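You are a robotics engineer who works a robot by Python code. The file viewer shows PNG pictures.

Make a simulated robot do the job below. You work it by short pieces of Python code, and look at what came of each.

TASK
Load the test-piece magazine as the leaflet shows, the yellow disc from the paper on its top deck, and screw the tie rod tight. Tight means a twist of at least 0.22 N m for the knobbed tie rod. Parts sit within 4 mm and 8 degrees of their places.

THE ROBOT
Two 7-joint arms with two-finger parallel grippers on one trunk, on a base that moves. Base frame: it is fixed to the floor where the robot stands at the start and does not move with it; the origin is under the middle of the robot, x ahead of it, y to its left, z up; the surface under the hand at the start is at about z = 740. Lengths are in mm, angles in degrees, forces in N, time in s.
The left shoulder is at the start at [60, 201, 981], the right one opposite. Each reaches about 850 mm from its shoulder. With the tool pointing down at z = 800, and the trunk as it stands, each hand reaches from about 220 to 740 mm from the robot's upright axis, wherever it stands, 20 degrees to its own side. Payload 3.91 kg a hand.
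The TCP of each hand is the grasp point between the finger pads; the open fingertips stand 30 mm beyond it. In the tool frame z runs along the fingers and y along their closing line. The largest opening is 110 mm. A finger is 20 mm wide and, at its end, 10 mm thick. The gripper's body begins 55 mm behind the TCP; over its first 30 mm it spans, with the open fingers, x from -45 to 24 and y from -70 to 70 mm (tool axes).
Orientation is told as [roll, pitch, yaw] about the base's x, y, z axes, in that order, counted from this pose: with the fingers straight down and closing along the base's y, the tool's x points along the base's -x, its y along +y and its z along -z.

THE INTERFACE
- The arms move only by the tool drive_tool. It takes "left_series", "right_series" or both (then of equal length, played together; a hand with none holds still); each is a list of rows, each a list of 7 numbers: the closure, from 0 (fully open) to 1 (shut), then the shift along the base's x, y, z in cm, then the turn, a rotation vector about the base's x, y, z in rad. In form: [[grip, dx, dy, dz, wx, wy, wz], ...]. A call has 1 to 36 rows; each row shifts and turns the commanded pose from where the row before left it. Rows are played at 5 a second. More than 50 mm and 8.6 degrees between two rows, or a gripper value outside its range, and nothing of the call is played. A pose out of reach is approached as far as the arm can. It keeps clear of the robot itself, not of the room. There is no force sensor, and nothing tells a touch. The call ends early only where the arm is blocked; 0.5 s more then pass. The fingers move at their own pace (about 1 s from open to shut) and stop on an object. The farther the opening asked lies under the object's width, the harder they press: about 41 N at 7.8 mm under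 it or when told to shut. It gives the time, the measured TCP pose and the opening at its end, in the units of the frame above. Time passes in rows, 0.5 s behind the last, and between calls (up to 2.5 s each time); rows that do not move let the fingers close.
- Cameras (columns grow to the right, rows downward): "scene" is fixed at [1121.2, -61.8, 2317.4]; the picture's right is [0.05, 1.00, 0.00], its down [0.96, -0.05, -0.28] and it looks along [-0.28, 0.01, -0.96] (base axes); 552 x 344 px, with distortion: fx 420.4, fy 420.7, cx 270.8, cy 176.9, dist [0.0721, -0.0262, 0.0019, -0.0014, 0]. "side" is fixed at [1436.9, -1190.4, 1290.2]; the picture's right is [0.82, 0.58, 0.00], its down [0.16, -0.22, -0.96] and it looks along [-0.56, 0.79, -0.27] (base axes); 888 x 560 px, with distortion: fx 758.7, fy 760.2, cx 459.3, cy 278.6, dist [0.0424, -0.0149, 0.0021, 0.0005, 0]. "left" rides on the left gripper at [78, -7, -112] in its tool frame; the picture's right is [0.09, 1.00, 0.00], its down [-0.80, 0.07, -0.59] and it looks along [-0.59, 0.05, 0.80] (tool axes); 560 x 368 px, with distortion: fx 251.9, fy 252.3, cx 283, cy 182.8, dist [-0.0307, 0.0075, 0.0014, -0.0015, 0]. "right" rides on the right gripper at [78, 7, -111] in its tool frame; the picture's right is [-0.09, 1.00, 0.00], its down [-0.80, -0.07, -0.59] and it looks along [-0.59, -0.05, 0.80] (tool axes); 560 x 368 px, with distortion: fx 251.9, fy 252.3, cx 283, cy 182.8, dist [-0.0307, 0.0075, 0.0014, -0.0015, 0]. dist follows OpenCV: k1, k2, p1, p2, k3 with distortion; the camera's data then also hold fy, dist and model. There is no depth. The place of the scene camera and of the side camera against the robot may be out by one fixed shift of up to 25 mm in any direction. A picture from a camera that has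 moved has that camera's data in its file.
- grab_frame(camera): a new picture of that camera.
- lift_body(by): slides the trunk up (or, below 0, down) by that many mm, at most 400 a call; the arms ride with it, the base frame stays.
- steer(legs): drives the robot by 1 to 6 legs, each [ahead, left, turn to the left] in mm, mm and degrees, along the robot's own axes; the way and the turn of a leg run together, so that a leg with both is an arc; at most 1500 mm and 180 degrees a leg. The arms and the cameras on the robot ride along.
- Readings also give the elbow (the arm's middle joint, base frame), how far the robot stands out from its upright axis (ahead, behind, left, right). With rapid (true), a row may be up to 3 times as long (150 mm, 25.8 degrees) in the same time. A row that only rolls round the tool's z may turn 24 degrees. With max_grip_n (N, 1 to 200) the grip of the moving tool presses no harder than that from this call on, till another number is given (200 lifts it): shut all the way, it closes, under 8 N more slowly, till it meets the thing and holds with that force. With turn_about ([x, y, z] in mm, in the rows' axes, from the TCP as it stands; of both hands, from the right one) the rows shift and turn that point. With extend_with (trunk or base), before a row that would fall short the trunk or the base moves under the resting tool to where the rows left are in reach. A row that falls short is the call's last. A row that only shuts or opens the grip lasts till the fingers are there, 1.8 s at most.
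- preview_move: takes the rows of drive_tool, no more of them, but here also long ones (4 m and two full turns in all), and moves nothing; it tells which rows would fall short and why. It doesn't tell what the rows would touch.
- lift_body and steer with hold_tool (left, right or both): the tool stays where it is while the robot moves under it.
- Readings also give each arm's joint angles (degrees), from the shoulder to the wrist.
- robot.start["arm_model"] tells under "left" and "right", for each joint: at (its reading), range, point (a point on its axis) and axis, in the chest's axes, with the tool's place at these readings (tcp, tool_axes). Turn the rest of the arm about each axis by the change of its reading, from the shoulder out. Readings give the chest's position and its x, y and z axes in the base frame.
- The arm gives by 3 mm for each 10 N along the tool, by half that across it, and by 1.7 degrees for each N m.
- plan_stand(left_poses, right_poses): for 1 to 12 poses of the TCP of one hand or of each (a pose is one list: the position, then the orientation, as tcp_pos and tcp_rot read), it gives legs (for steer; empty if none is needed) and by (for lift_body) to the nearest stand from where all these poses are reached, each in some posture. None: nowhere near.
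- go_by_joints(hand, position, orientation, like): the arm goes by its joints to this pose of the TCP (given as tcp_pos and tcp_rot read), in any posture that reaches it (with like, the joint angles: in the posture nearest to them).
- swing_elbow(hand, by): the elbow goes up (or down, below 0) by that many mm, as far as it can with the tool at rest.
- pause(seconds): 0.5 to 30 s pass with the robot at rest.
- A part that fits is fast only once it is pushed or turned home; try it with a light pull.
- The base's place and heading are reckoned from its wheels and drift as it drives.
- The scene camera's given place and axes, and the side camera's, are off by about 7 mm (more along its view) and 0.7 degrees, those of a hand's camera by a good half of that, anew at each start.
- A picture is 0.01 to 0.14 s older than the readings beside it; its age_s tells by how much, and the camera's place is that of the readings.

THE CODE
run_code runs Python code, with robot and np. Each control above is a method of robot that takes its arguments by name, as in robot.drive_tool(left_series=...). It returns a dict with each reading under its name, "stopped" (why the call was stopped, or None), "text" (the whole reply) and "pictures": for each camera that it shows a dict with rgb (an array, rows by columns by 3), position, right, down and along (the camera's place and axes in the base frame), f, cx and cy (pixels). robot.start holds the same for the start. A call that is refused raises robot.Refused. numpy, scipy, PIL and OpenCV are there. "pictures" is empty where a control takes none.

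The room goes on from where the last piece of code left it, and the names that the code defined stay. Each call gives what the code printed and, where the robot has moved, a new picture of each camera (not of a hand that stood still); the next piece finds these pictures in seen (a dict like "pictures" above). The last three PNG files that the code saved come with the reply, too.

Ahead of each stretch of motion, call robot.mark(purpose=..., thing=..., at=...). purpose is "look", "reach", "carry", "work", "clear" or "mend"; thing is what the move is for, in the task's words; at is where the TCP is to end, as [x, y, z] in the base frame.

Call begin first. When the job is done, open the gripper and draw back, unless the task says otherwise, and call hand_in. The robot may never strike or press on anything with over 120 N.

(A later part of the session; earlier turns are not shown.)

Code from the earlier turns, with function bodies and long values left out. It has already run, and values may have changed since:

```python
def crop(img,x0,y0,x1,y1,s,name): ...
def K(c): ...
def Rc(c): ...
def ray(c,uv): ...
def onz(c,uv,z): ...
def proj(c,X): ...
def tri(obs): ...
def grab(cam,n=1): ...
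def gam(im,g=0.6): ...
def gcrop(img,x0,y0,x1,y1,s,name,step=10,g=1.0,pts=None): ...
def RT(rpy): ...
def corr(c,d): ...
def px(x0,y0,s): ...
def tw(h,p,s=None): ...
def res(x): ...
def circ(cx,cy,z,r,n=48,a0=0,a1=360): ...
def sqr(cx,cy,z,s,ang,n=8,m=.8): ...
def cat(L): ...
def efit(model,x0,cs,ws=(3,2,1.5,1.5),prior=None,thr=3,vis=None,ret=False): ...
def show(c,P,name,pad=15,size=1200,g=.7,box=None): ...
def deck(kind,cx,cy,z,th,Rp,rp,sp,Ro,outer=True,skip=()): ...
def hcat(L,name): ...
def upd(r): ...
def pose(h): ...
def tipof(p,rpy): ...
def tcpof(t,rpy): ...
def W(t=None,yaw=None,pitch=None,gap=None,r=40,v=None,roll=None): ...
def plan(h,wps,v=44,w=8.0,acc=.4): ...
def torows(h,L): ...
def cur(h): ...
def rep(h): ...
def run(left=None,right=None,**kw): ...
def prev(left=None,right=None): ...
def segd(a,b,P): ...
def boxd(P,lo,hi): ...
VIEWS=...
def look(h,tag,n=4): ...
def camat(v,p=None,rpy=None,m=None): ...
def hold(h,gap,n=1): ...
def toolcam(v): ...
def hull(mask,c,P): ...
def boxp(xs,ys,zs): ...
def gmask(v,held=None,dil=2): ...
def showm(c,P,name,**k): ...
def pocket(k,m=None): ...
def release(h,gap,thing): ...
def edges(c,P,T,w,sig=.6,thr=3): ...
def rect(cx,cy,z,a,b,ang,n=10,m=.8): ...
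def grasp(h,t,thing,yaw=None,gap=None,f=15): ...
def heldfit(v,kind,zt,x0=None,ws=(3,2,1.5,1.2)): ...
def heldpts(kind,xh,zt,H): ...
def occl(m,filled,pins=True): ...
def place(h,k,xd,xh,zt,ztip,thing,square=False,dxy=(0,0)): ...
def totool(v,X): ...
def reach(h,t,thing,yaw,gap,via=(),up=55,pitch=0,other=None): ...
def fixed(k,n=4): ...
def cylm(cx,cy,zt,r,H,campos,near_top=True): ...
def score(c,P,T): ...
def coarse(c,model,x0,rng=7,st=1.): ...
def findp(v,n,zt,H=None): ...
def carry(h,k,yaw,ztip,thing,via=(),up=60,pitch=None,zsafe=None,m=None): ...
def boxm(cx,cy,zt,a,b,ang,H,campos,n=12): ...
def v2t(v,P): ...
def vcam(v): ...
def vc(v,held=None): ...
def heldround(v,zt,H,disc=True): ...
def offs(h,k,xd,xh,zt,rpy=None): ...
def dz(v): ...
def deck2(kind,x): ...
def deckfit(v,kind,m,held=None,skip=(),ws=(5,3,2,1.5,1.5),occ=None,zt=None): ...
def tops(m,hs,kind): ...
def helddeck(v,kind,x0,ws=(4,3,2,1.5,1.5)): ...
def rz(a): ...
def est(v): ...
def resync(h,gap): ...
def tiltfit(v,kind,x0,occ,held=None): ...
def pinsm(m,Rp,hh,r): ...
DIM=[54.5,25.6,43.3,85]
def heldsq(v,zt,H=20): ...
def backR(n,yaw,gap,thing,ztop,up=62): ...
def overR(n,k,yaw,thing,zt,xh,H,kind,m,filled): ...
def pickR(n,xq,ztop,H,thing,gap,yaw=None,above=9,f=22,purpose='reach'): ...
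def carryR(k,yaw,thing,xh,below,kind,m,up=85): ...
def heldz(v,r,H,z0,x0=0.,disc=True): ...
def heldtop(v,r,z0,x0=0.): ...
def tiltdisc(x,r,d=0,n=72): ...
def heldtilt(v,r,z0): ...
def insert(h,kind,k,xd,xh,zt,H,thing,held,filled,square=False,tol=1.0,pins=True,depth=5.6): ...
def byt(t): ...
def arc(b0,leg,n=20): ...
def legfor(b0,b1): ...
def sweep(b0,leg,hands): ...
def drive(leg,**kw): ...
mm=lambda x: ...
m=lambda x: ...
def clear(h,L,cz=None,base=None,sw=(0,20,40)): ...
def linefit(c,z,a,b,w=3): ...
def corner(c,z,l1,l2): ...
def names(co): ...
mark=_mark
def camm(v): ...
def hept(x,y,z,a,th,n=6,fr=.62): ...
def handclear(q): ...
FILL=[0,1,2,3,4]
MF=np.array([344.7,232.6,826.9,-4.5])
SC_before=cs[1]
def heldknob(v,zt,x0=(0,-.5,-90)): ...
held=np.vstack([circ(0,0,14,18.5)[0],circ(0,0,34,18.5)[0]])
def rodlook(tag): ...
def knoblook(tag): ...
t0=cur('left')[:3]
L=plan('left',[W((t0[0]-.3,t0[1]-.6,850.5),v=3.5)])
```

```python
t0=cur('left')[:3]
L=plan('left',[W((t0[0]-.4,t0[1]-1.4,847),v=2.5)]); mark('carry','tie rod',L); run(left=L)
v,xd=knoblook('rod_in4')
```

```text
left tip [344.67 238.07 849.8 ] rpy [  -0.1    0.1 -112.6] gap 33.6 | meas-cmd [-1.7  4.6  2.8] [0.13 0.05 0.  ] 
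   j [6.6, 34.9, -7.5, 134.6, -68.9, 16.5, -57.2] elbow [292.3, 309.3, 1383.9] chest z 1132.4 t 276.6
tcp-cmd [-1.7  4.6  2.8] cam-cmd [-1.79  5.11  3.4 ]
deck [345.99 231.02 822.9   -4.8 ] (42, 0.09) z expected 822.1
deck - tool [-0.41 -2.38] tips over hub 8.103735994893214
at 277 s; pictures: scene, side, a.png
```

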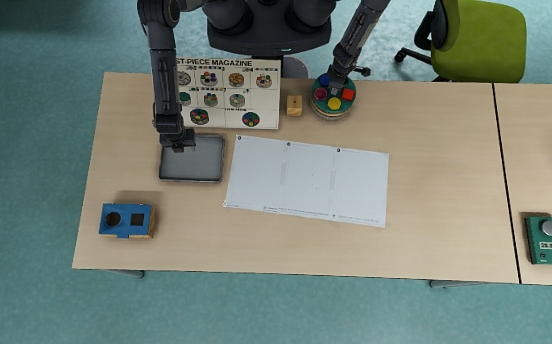

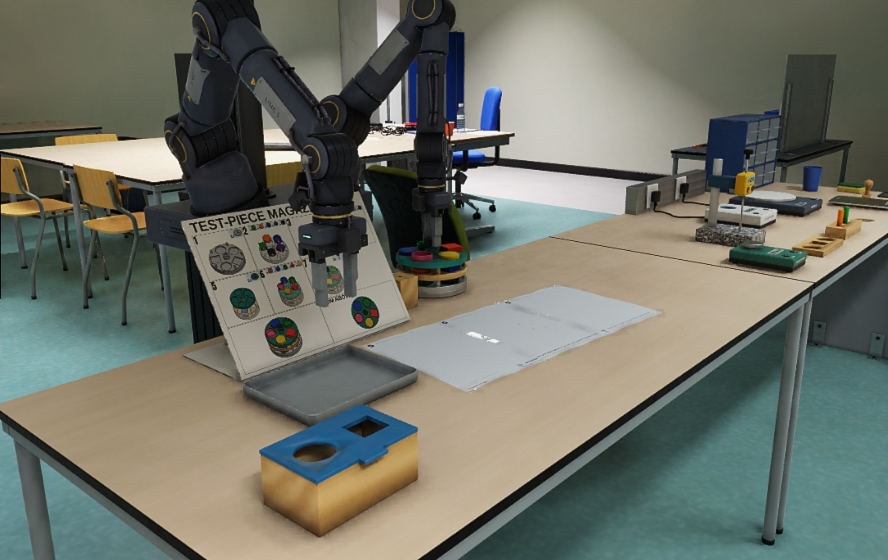

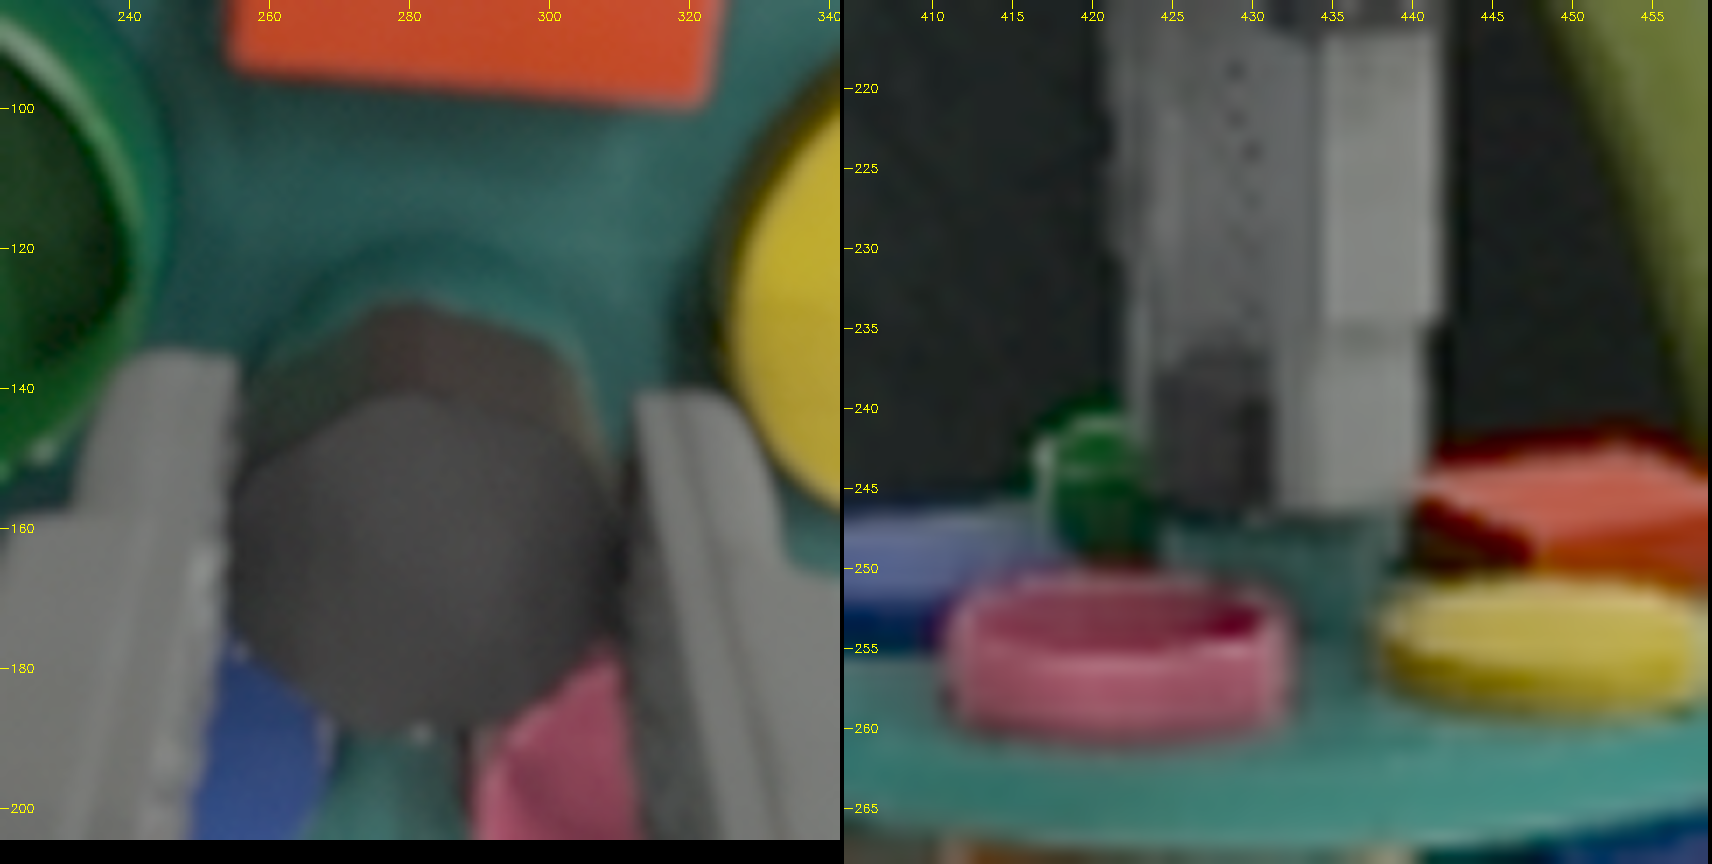

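```python
t0=cur('left')[:3]
for yw in(-200,-215,-225,-240,-270):
    L=plan('left',[W(t0+[0,1,0],yaw=yw)]); print(yw,end=' '); prev(left=L)
for yw in(90,110,130,160):
    L=plan('left',[W(t0+[0,1,0],yaw=yw)]); print(yw,end=' '); prev(left=L)
clear('left',plan('left',[W(t0,yaw=-360-112)]))
```

```text
-200 left 14 rows: every row is in reach
-215 left 16 rows: every row is in reach
-225 left 17 rows: every row is in reach
-240 left 19 rows: every row is in reach
-270 left 23 rows: left hand would fall short: row 19, 20, 21 (row 19: joint 7 at its end (1 is at the shoulder); short by 0.0 mm and 7.0 degrees; another posture of the arm reaches the last pose; with extend_with the robot looks for a place from which the rows are in reach)
90 left 28 rows: every row is in reach
110 left 31 rows: every row is in reach
130 left 33 rows: every row is in reach
160 left 37 rows: every row is in reach
left leaflet clearance hand 100 (row 23) arm 174 (row 0); shoulder-wrist 252..252; rows 48
at 277 s; pictures: scene, side
```

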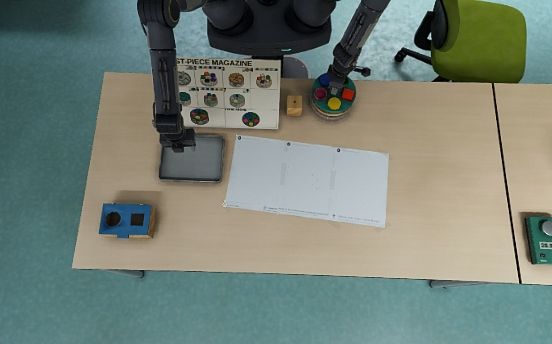

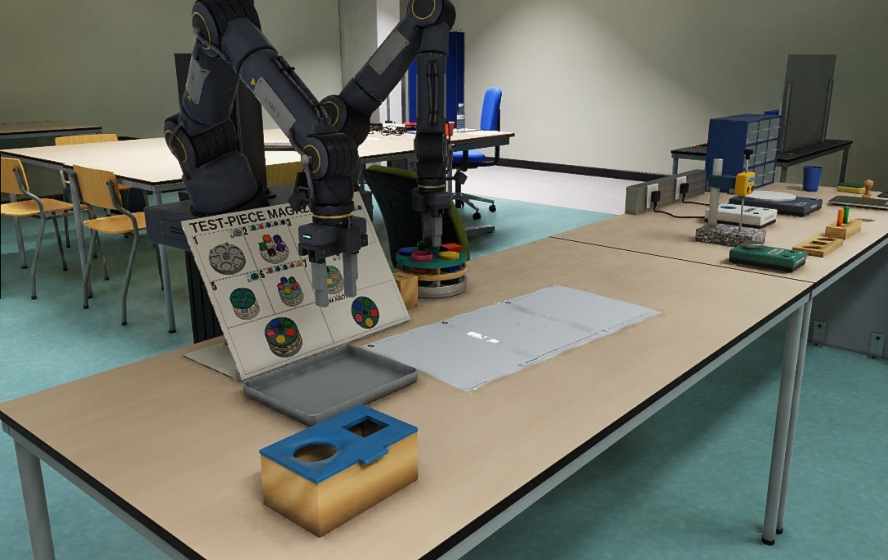

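```python
L=plan('left',[W(t0+[0,1,0],yaw=-215.5)]); mark('work','tie rod',L); run(left=L,max_grip_n=22)
v,xd=knoblook('screw1')
sc=fixed('scene'); x,q=efit(lambda x:deck('teal',*x,*DIM),MF,[v['side'],sc],ws=(2,1.5,1.5),prior=[9,9,1,9]); print(x,q)
```

```text
left tip [345.1 236.5 848.8] rpy [  0.    0.  144.7] gap 34.1 | meas-cmd [-1.3  2.1  1.8] [0.  0.  0.2] 
   j [20.3, 35.1, 8.1, 134.7, -78.6, 24.7, -152.1] elbow [282.9, 353.3, 1367.1] chest z 1132.1 t 280.2
tcp-cmd [-1.3  2.1  1.8] cam-cmd [-0.93  3.41  1.4 ]
deck [345.02 234.85 823.56  -4.8 ] (36, 0.07) z expected 823.6
deck - tool [-1.38  0.45] tips over hub 7.443794056133356
[341.39 233.38 826.67  -3.48] (440, 0.42)
at 280 s; pictures: scene, left, side, a.png
```

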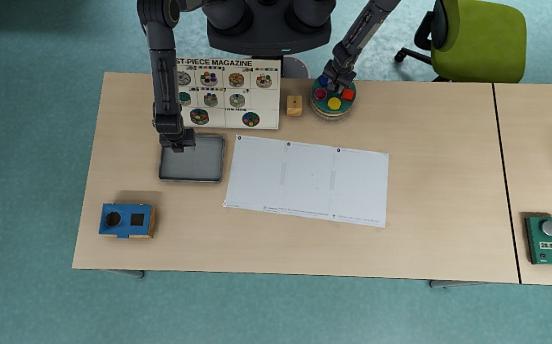

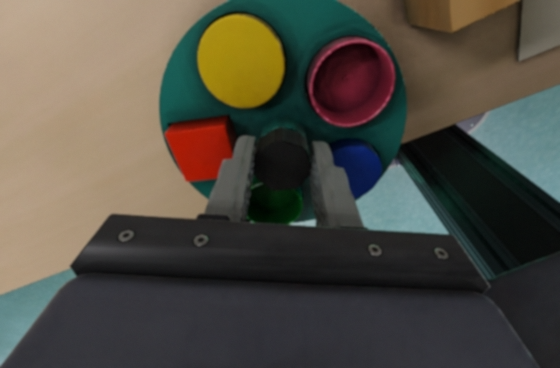

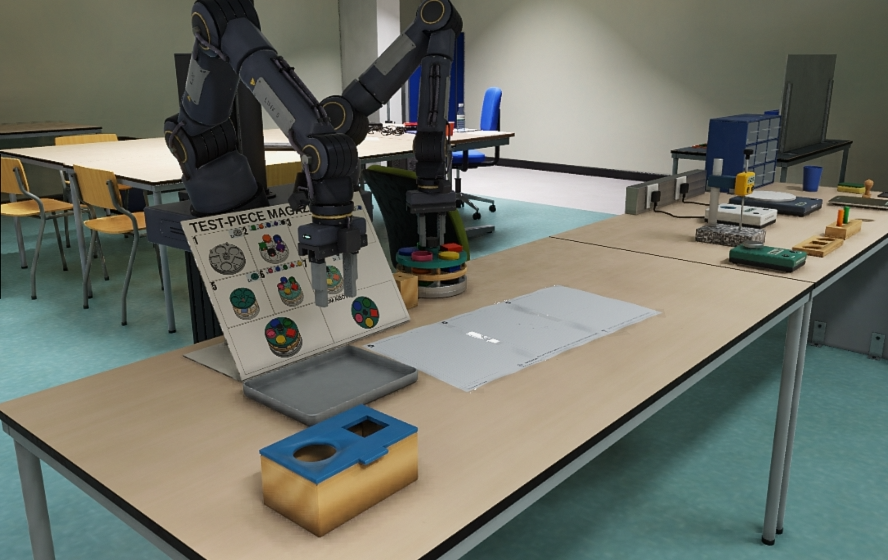

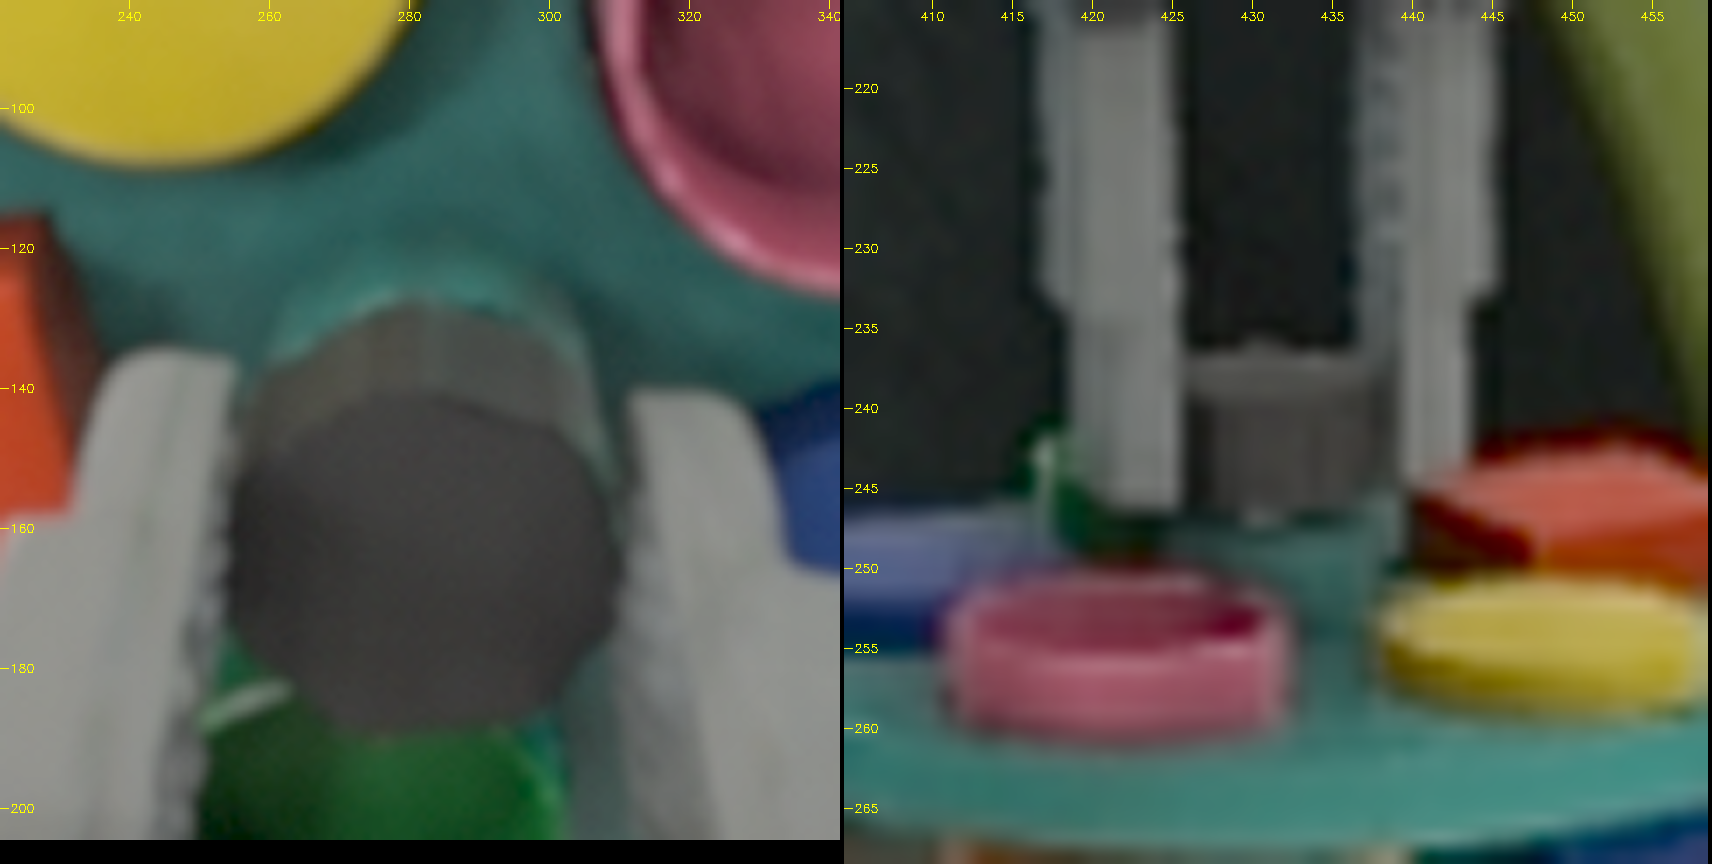

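```python
def knobfit(v,z0=14,a0=-90):
    ct=vcam(v); ct['rgb']=gam(ct['rgb'],.6); m=lambda x:hept(x[0],x[1],x[2],16.3,x[3])
    best=max((score(ct,*m([x,y,z0,a])),x,y,a) for x in np.arange(-3,3.1,.5) for y in(-1,0,1) for a in np.arange(a0-26,a0+26,2))
    x,q=efit(m,[best[1],best[2],z0,best[3]],[ct],ws=(1.5,1.2,1,1),prior=[9,2,1,9]); print('knob in hand',x,q); return x,m(x)[0],ct
ims=[]
for tg_ in('rod_in3','rod_in4','screw1'):
    vv=[w for w in VIEWS if w['tag']==tg_][-1]; x,P_,ct=knobfit(vv); ims.append(show(ct,P_,None,size=560,pad=16,g=1))
    a=vv['side']['rgb'].astype(float).mean(2); print(tg_,np.round(a[233:251,427:431].mean(1)).astype(int))
hcat(ims,'a.png')
def magturn(sc,ref=None):
    ref=ref or SC_before; out=[]
    for s in(ref,sc):
        im=s['rgb'].astype(float); r_=[]
        for col,box in(('y',(324,94,344,112)),('p',(312,85,329,102))):
            w=im[box[1]:box[3],box[0]:box[2]]
            w=np.clip((w[...,0]+w[...,1])/2-w[...,2]-25,0,60)*(w[...,0]>w[...,1]*.9) if col=='y' else np.clip(w[...,0]-w[...,1]-5,0,25)
            yy,xx=np.mgrid[box[1]:box[3],box[0]:box[2]]; r_.append(onz(s,((w*xx).sum()/w.sum(),(w*yy).sum()/w.sum()),837)[:2])
        out.append(r_)
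    out=np.array(out); print('yellow moved',out[1,0]-out[0,0],'pink moved',out[1,1]-out[0,1],'turn deg %.1f'%np.degrees((out[1,0]-out[0,0])[1]/54.5))
magturn(sc)
```

```text
knob in hand [ -2.63   0.18  16.57 -88.89] (28, 0.18)
rod_in3 [40 36 31 20 17 19 14 12 13 12 12 11 10  7  9 16 17 14]
knob in hand [ -1.27   0.46  14.72 -88.9 ] (30, 0.23)
rod_in4 [37 36 31 25 17 18 16 11 10 11 10 10  8  9 10 14 20 19]
knob in hand [  0.66   0.17  12.44 -89.61] (31, 0.19)
screw1 [ 4  4  4  7 30 30 26 15 13 14 14 13 12 13 13 15 19 17]
yellow moved [ 0.28 -0.56] pink moved [-0.29 -0.17] turn deg -0.6
at 280 s; pictures: a.png
```

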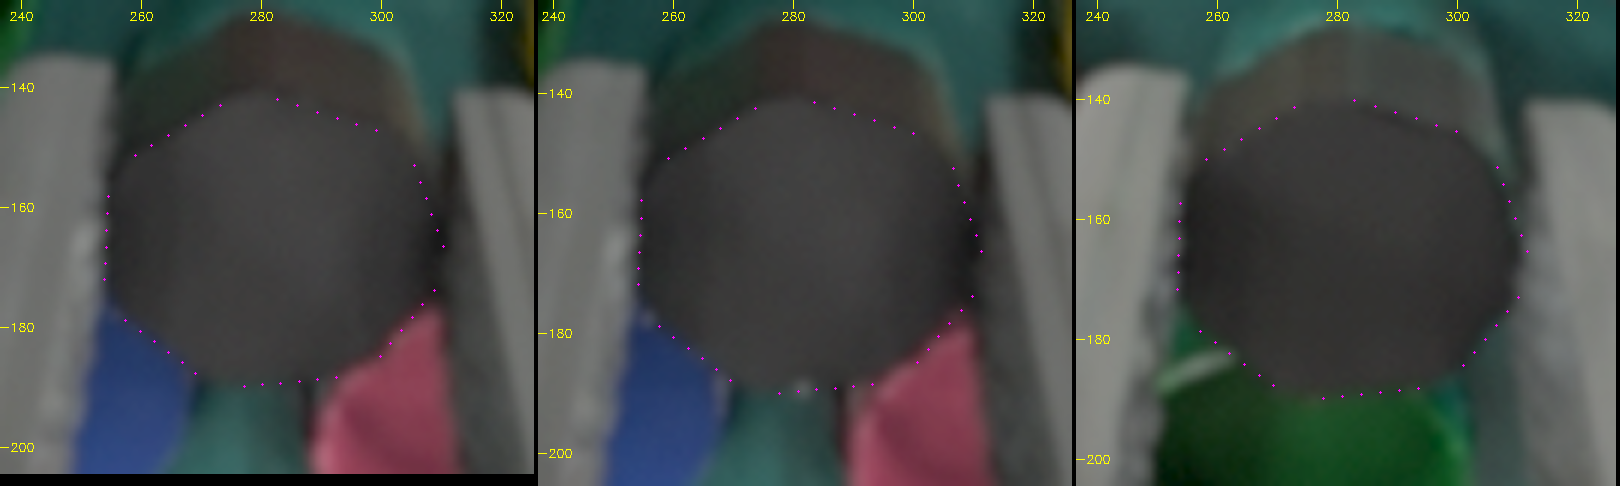

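```python
def roll(q0,ang,wmax=22,gap=None,dp=(0,0,0)):
    """rows that roll about the upright tool axis; any shift rides in the slow first and last rows"""
    q=np.array(q0,float); s=np.sign(ang); A=abs(ang); out=[]
    if gap is not None: q[6]=gap
    n=2
    while True:
        st=np.array([min(wmax,8*(i+1),8*(n-i)) for i in range(n)],float)
        if st.sum()>=A: break
        n+=1
    st*=A/st.sum()
    for i,a in enumerate(st):
        q=q.copy(); q[5]+=s*a
        if i==0: q[:3]+=dp
        out.append(q)
    return out
q0=cur('left'); q0[6]=45; q0[2]=847.6
L=[q0]+roll(q0,308.6)
print(len(L)); prev(left=L)
mark('work','tie rod',L); run(left=L)
v,xd=knoblook('back1'); xh,P_,ct=knobfit(v,13); show(ct,P_,'b.png',size=600,pad=20,g=1)
```

```text
17
left 17 rows: every row is in reach
left tip [344.7  237.29 847.6 ] rpy [ 0.2  0.  93.3] gap 45.2 | meas-cmd [-1.6  2.9  0. ] [-0.01  0.2   0.2 ] 
   j [-17.2, 41.2, -34.9, 134.7, 21.3, 6.5, 63.0] elbow [314.8, 218.3, 1394.1] chest z 1132.1 t 284.5
tcp-cmd [-1.6  2.9  0. ] cam-cmd [-2.42  2.21  0.5 ]
deck [347.14 234.68 825.91  -4.8 ] (40, 0.17) z expected 825.0
deck - tool [0.74 0.28] tips over hub 5.692730461688711
knob in hand [  1.82   0.02  10.11 -91.55] (41, 0.28)
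at 284 s; pictures: scene, left, side, a.png, b.png
```

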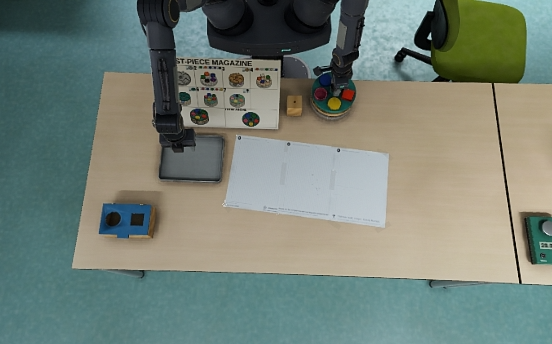

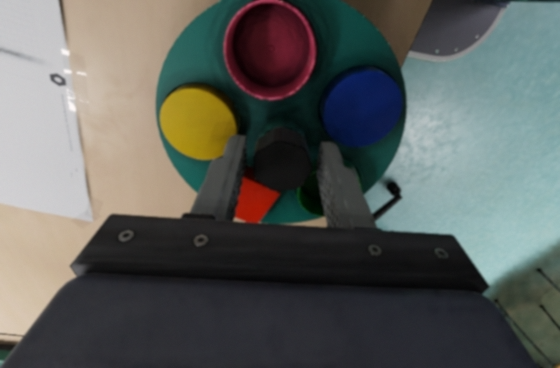

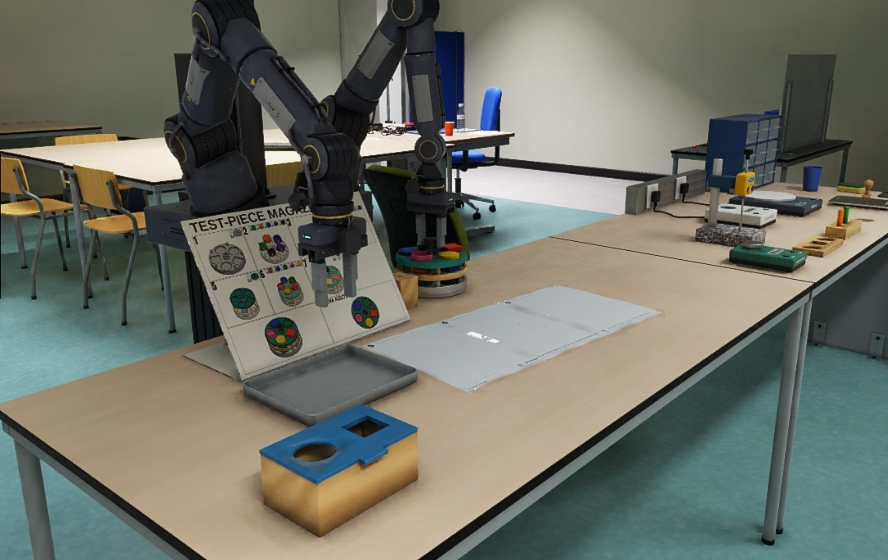

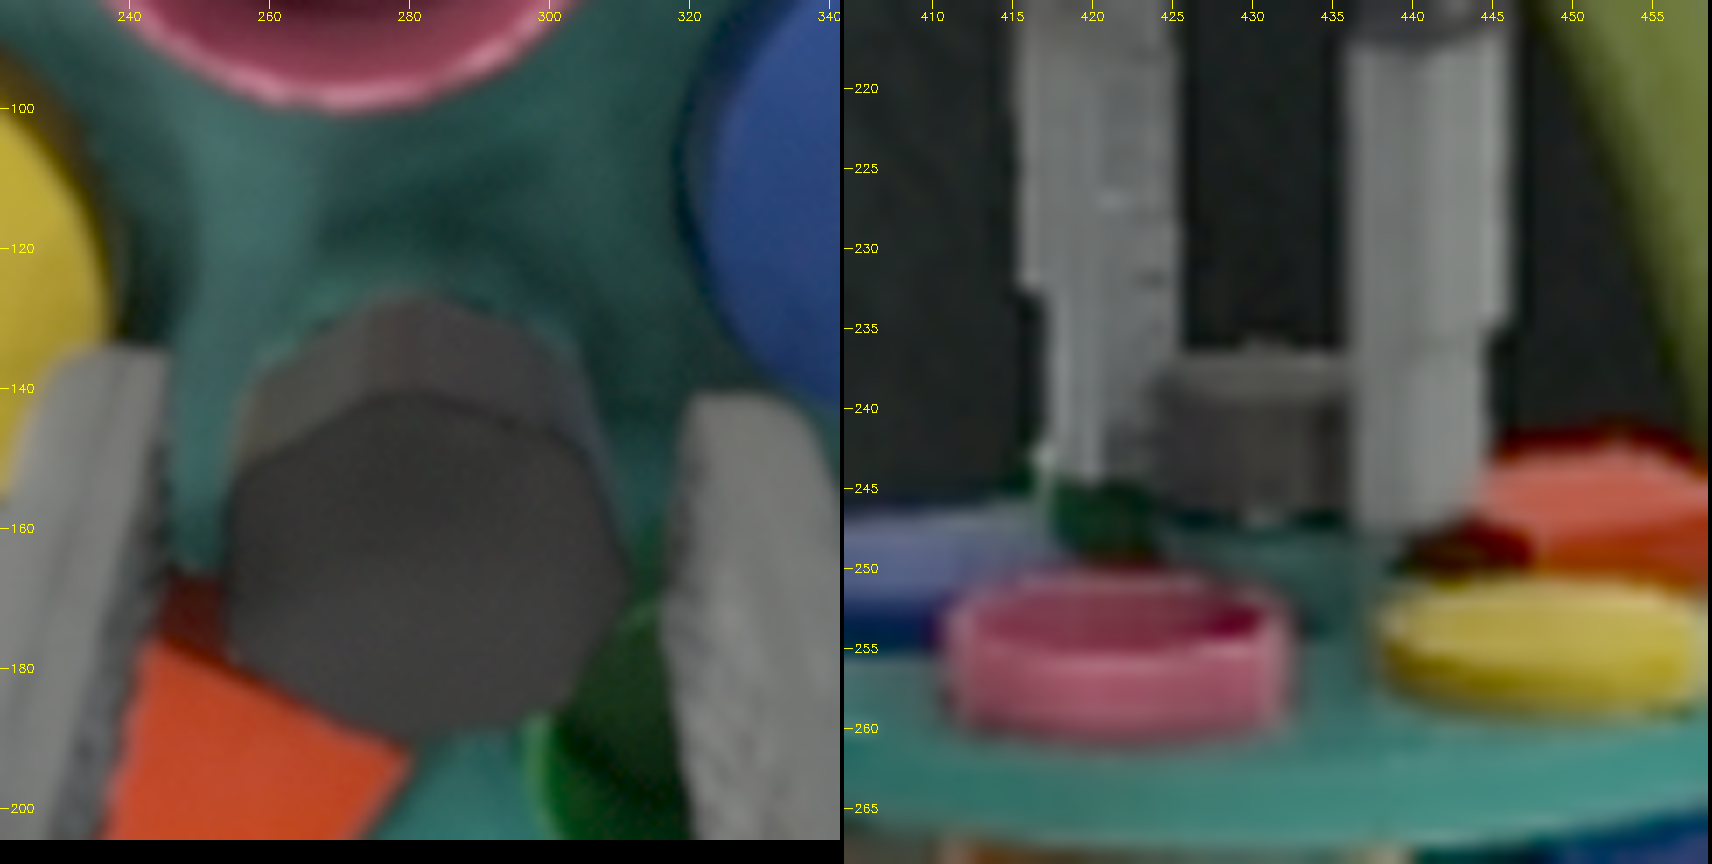

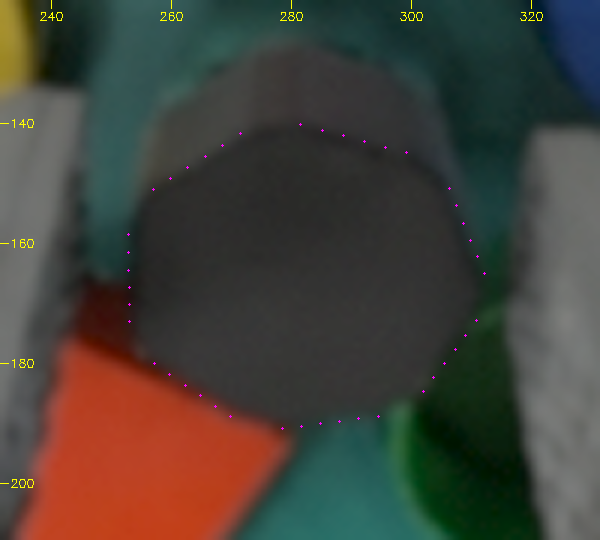

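```python
q0=cur('left'); q0[6]=0
L=[q0]+roll(q0,-128.6,wmax=18,dp=(0.2,0,-1.6)); mark('work','tie rod',L); run(left=L,max_grip_n=22)
def screwlook(tag,z0=13):
    v,xd=knoblook(tag); xh,P_,ct=knobfit(v,z0); show(ct,P_,'b.png',size=600,pad=20,g=1)
    a=v['side']['rgb'].astype(float).mean(2); print('side rows 233..',np.round(a[233:251,428:433].mean(1)).astype(int)); magturn(fixed('scene')); return v,xd,xh
v,xd,xh=screwlook('screw2')
vv=[w for w in VIEWS if w['tag']=='back1'][-1]; print('before',np.round(vv['side']['rgb'].astype(float).mean(2)[233:251,428:433].mean(1)).astype(int))
```

```text
left tip [343.93 236.84 847.  ] rpy [  0.1   0.  -35.3] gap 34.1 | meas-cmd [-2.7  2.4  1. ] [ 0.08 -0.06  0.2 ] 
   j [-8.8, 38.0, -25.1, 134.9, -39.9, 7.2, -6.2] elbow [305.1, 255.4, 1391.9] chest z 1132.1 t 287.5
tcp-cmd [-2.7  2.4  1. ] cam-cmd [-1.97  2.29  2.1 ]
deck [347.61 233.02 824.22  -4.8 ] (43, 0.25) z expected 823.6
deck - tool [ 1.01 -1.38] tips over hub 5.7769475189232935
knob in hand [ -2.2    0.62  16.06 -89.22] (35, 0.18)
side rows 233.. [ 4  4  4  4 33 30 29 18 17 17 16 15 13 13  9 13 24 21]
yellow moved [ 0.18 -0.44] pink moved [-0.32 -0.04] turn deg -0.5
before [ 4  4  3 10 31 31 28 17 16 16 16 16 14 15 16 13 23 21]
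at 287 s; pictures: scene, left, side, a.png, b.png
```

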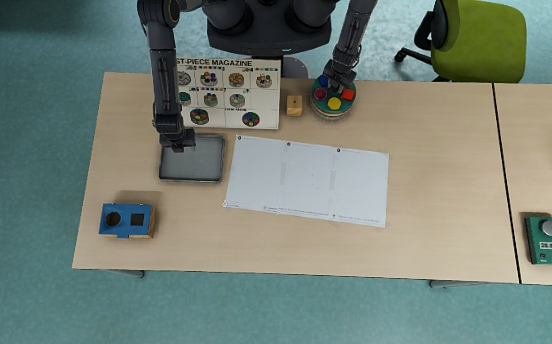

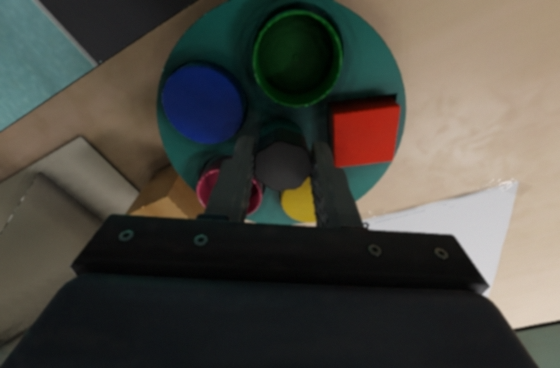

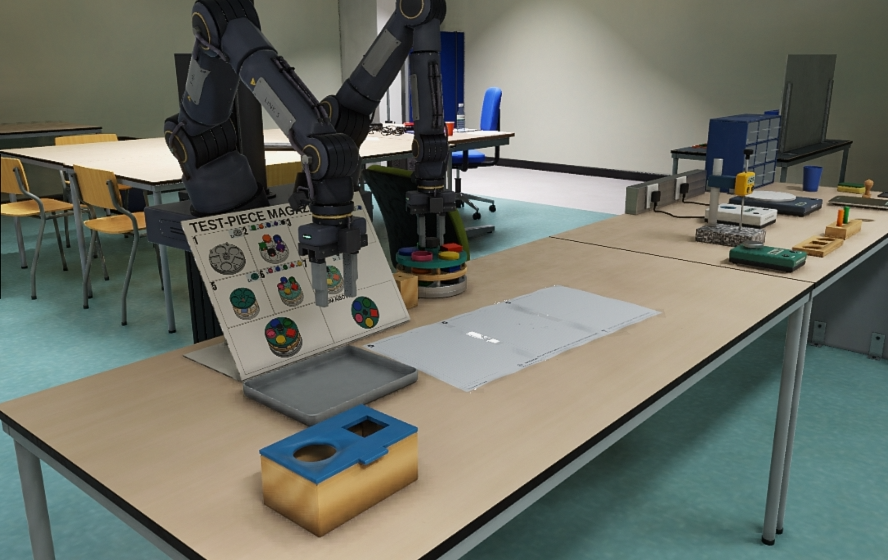

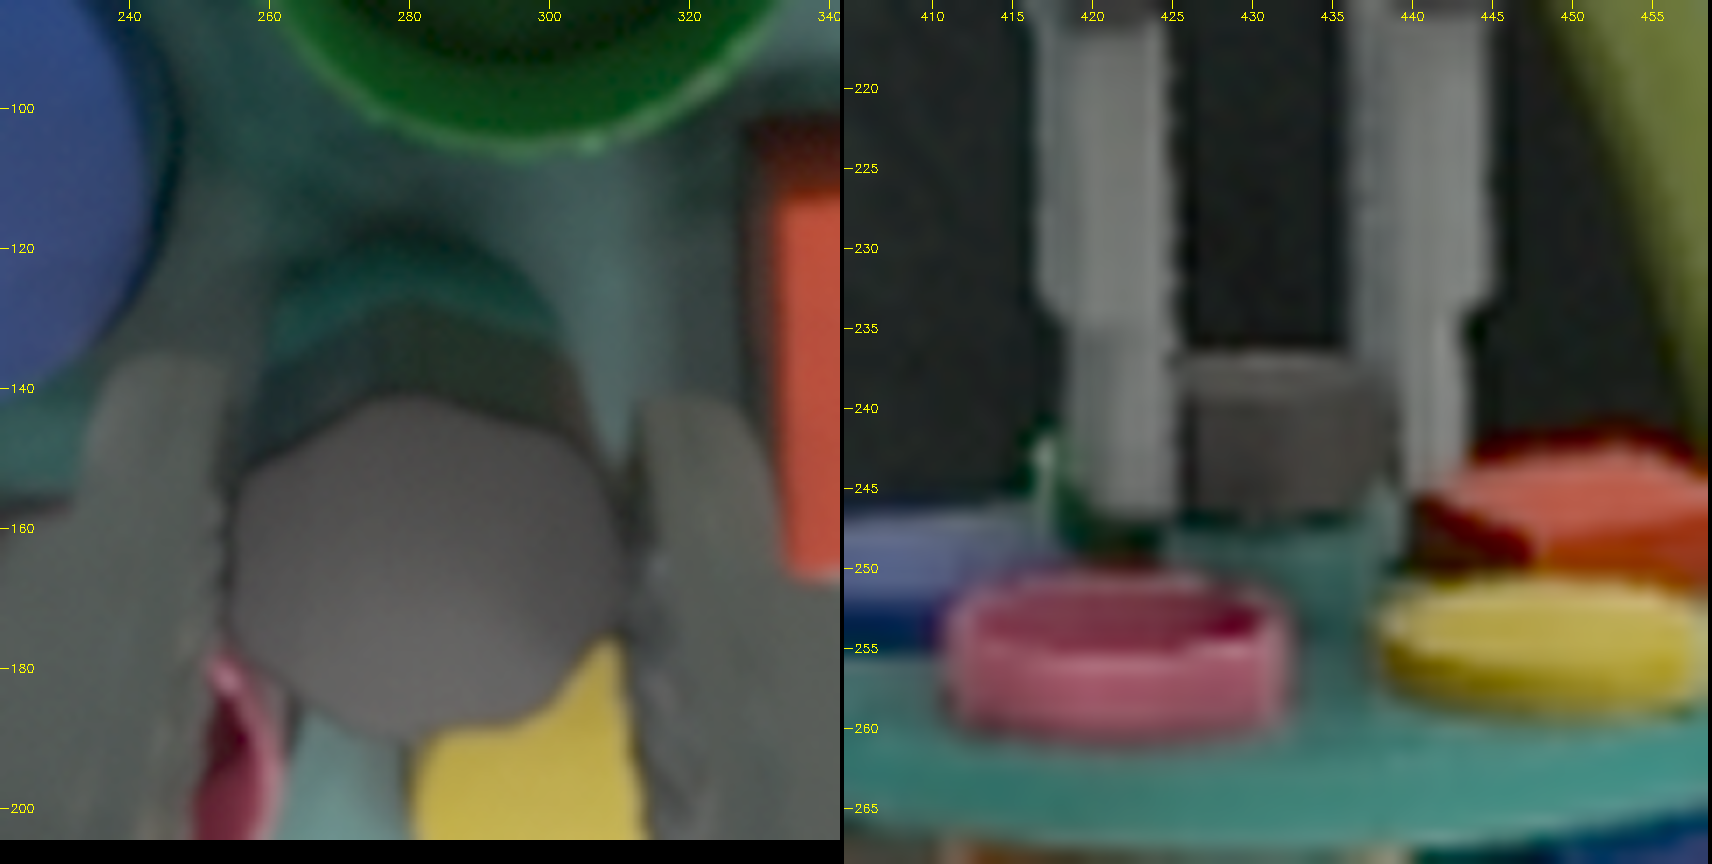

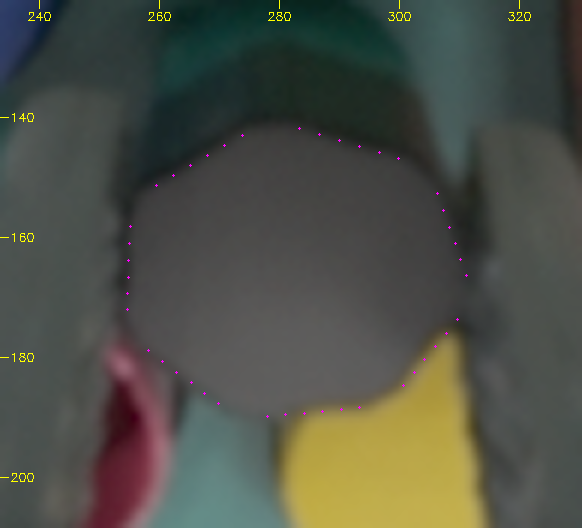

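```python
q0=cur('left')
L=roll(q0,-180,wmax=20,dp=(0,0,-.4)); mark('work','tie rod',L); run(left=L)
v,xd,xh=screwlook('screw3')
vv=[w for w in VIEWS if w['tag']=='screw1'][-1]; print('before',np.round(vv['side']['rgb'].astype(float).mean(2)[233:251,428:433].mean(1)).astype(int))
hcat([gcrop(w['side']['rgb'],414,228,450,258,22,None,g=.55,step=5) for w in(vv,v)],'b.png')
```

```text
left tip [344.37 237.49 847.4 ] rpy [  0.   -0.3 144.8] gap 34.3 | meas-cmd [-2.1  3.   1.8] [0.17 0.24 0.3 ] 
   j [21.4, 35.5, 9.2, 134.5, -79.1, 25.4, -152.0] elbow [280.9, 354.2, 1366.4] chest z 1131.1 t 290.0
tcp-cmd [-2.1  3.   1.8] cam-cmd [-0.63  1.81  2.1 ]
deck [346.03 234.45 824.32  -4.8 ] (39, 0.08) z expected 823.2
deck - tool [-0.57  0.05] tips over hub 5.283377376168005
knob in hand [  1.44   0.15  11.14 -89.9 ] (32, 0.14)
side rows 233.. [ 4  5  4  4 29 32 31 18 17 18 17 16 15 15 11 15 24 22]
yellow moved [ 0.22 -0.45] pink moved [-0.38 -0.03] turn deg -0.5
before [ 4  4  3 11 31 30 27 19 18 18 18 17 16 18 19 17 25 22]
at 290 s; pictures: scene, left, side, a.png, b.png
```

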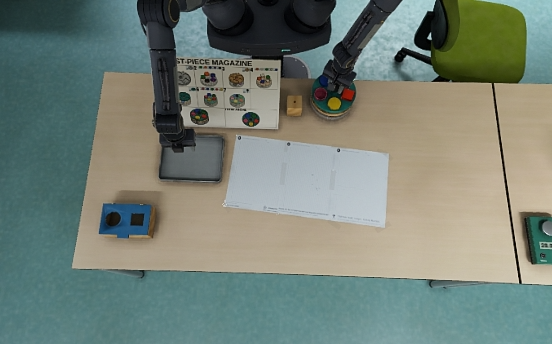

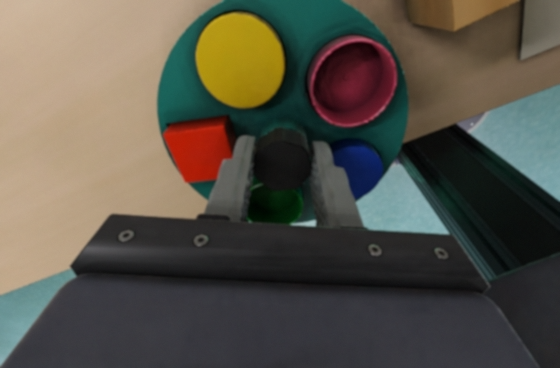

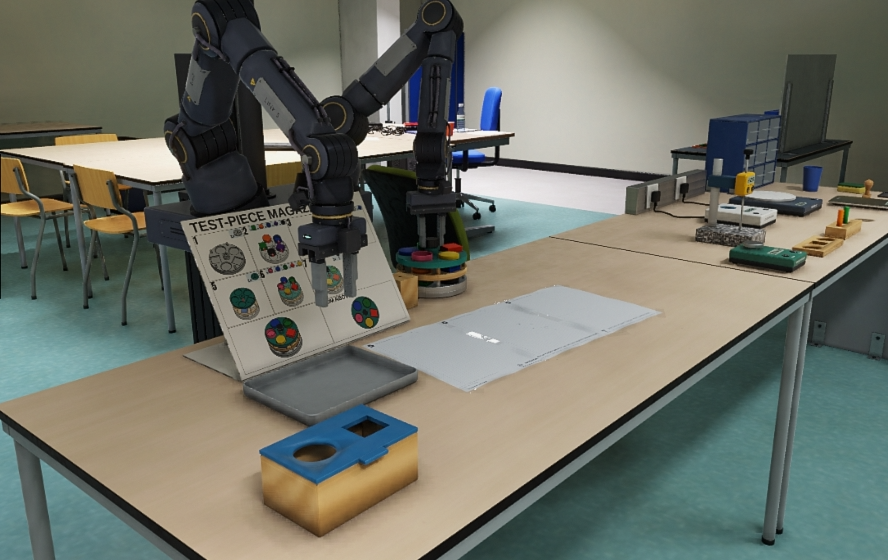

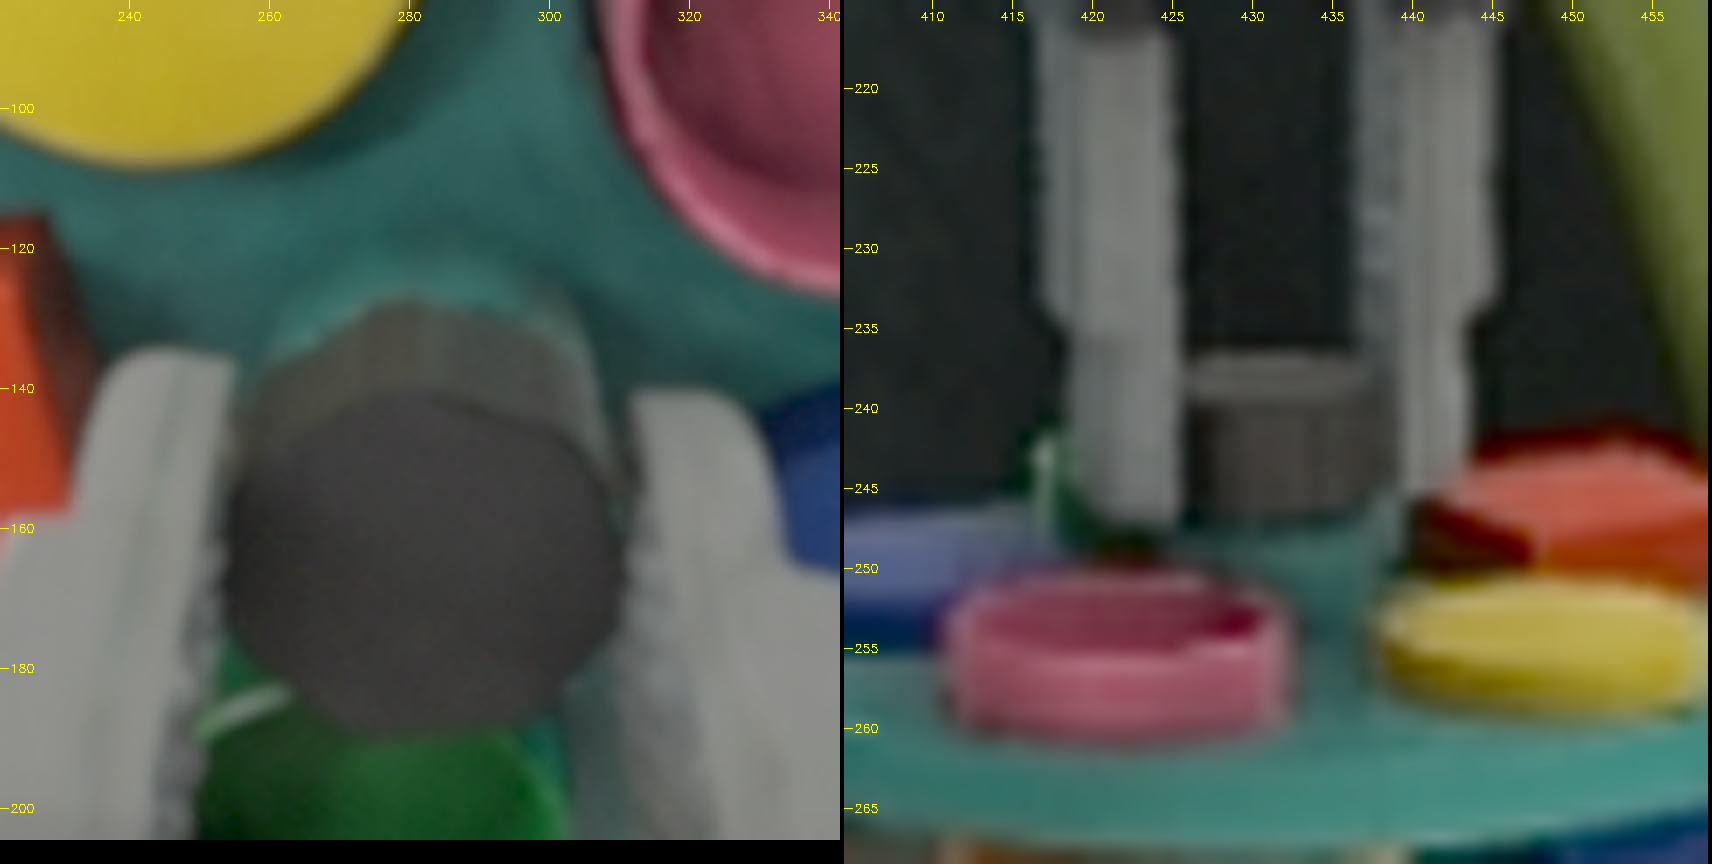

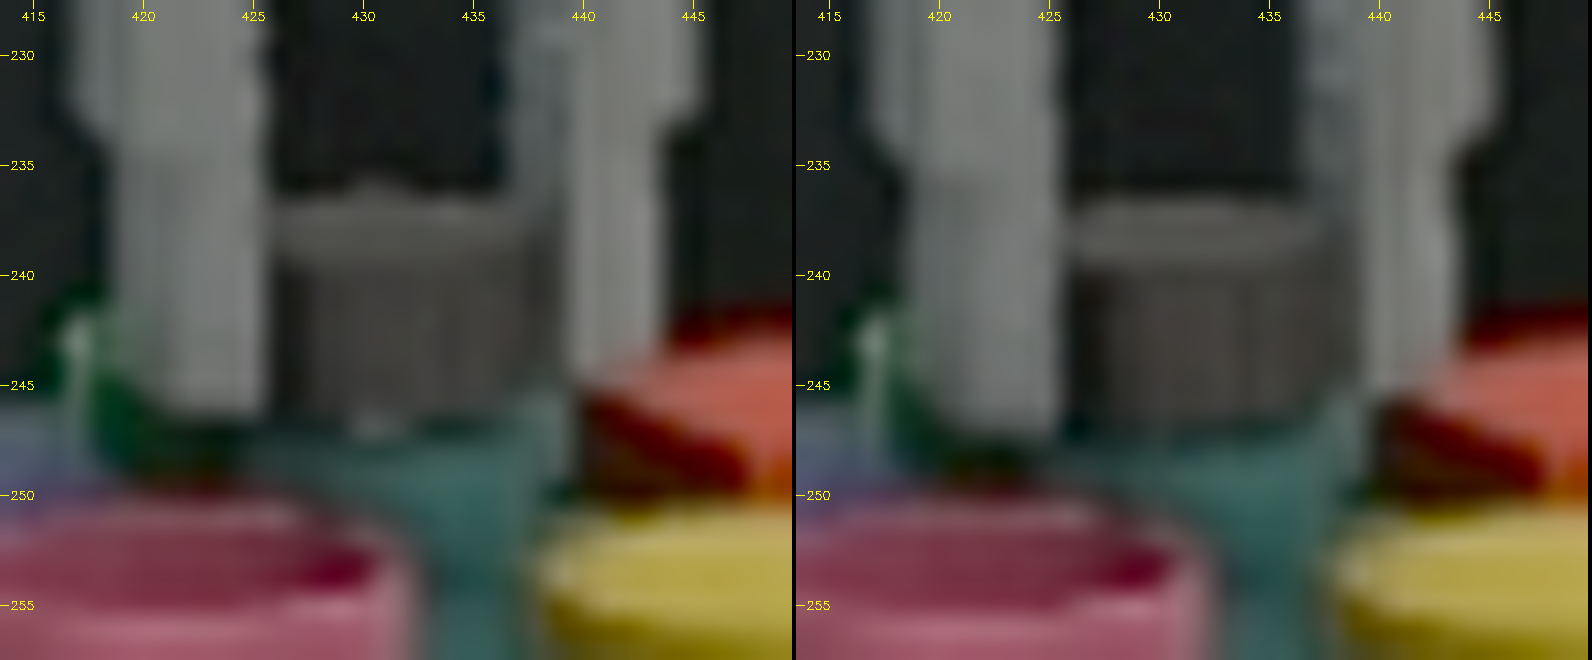

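```python
def backswing(ang,z):
    q0=cur('left'); q0[6]=45; q0[2]=z
    L=[q0]+roll(q0,ang); mark('work','tie rod',L); run(left=L)
def stroke(ang,dzz,f,wmax=20,close=True):
    q0=cur('left'); q0[6]=0
    L=([q0] if close else [])+roll(q0,-ang,wmax=wmax,dp=(0,0,dzz)); mark('work','tie rod',L); run(left=L,max_grip_n=f)
q0=cur('left'); prev(left=roll(q0,360))
backswing(360,846.6)
v=look('left','back2'); xh,P_,ct=knobfit(v,12); est(v)
assert abs(xh[3]+90)<7 and abs(xh[1])<2.5
stroke(360,-1.2,22)
v,xd,xh=screwlook('screw4')
hcat([gcrop(w['side']['rgb'],414,228,450,258,16,None,g=.55,step=5) for w in VIEWS if w['tag'] in('screw1','screw3','screw4')],'b.png')
```

```text
left 19 rows: every row is in reach
left tip [344.51 237.4  847.1 ] rpy [  0.2  -0.3 145. ] gap 45.3 | meas-cmd [-1.9  3.   0.5] [0.01 0.36 0.5 ] 
   j [-20.9, 43.1, -39.3, 134.4, 42.0, 8.7, 94.8] elbow [317.5, 200.8, 1392.2] chest z 1131.1 t 294.3
knob in hand [  0.78   0.05  11.76 -89.81] (43, 0.16)
tcp-cmd [-1.9  3.   0.5] cam-cmd [-0.33  2.61  0.5 ]
left tip [345.16 238.29 845.6 ] rpy [ -0.2   0.  144.8] gap 33.6 | meas-cmd [-1.5  3.8  0.2] [ 0.16 -0.12  0.3 ] 
   j [20.8, 35.9, 8.4, 134.7, -80.6, 24.8, -150.4] elbow [287.9, 352.8, 1363.9] chest z 1132.1 t 299.7
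tcp-cmd [-1.5  3.8  0.2] cam-cmd [-2.23  2.91  1.5 ]
deck [345.59 234.62 825.12  -4.8 ] (40, 0.1) z expected 824.3
deck - tool [-1.01  0.22] tips over hub 4.275851938042024
knob in hand [  0.97  -0.04  11.24 -90.8 ] (32, 0.19)
side rows 233.. [ 4  5  4  3 13 31 30 25 18 17 16 15 13 12 13 24 22 16]
yellow moved [ 0.36 -0.58] pink moved [-0.39 -0.05] turn deg -0.6
at 300 s; pictures: scene, side, a.png, b.png
```

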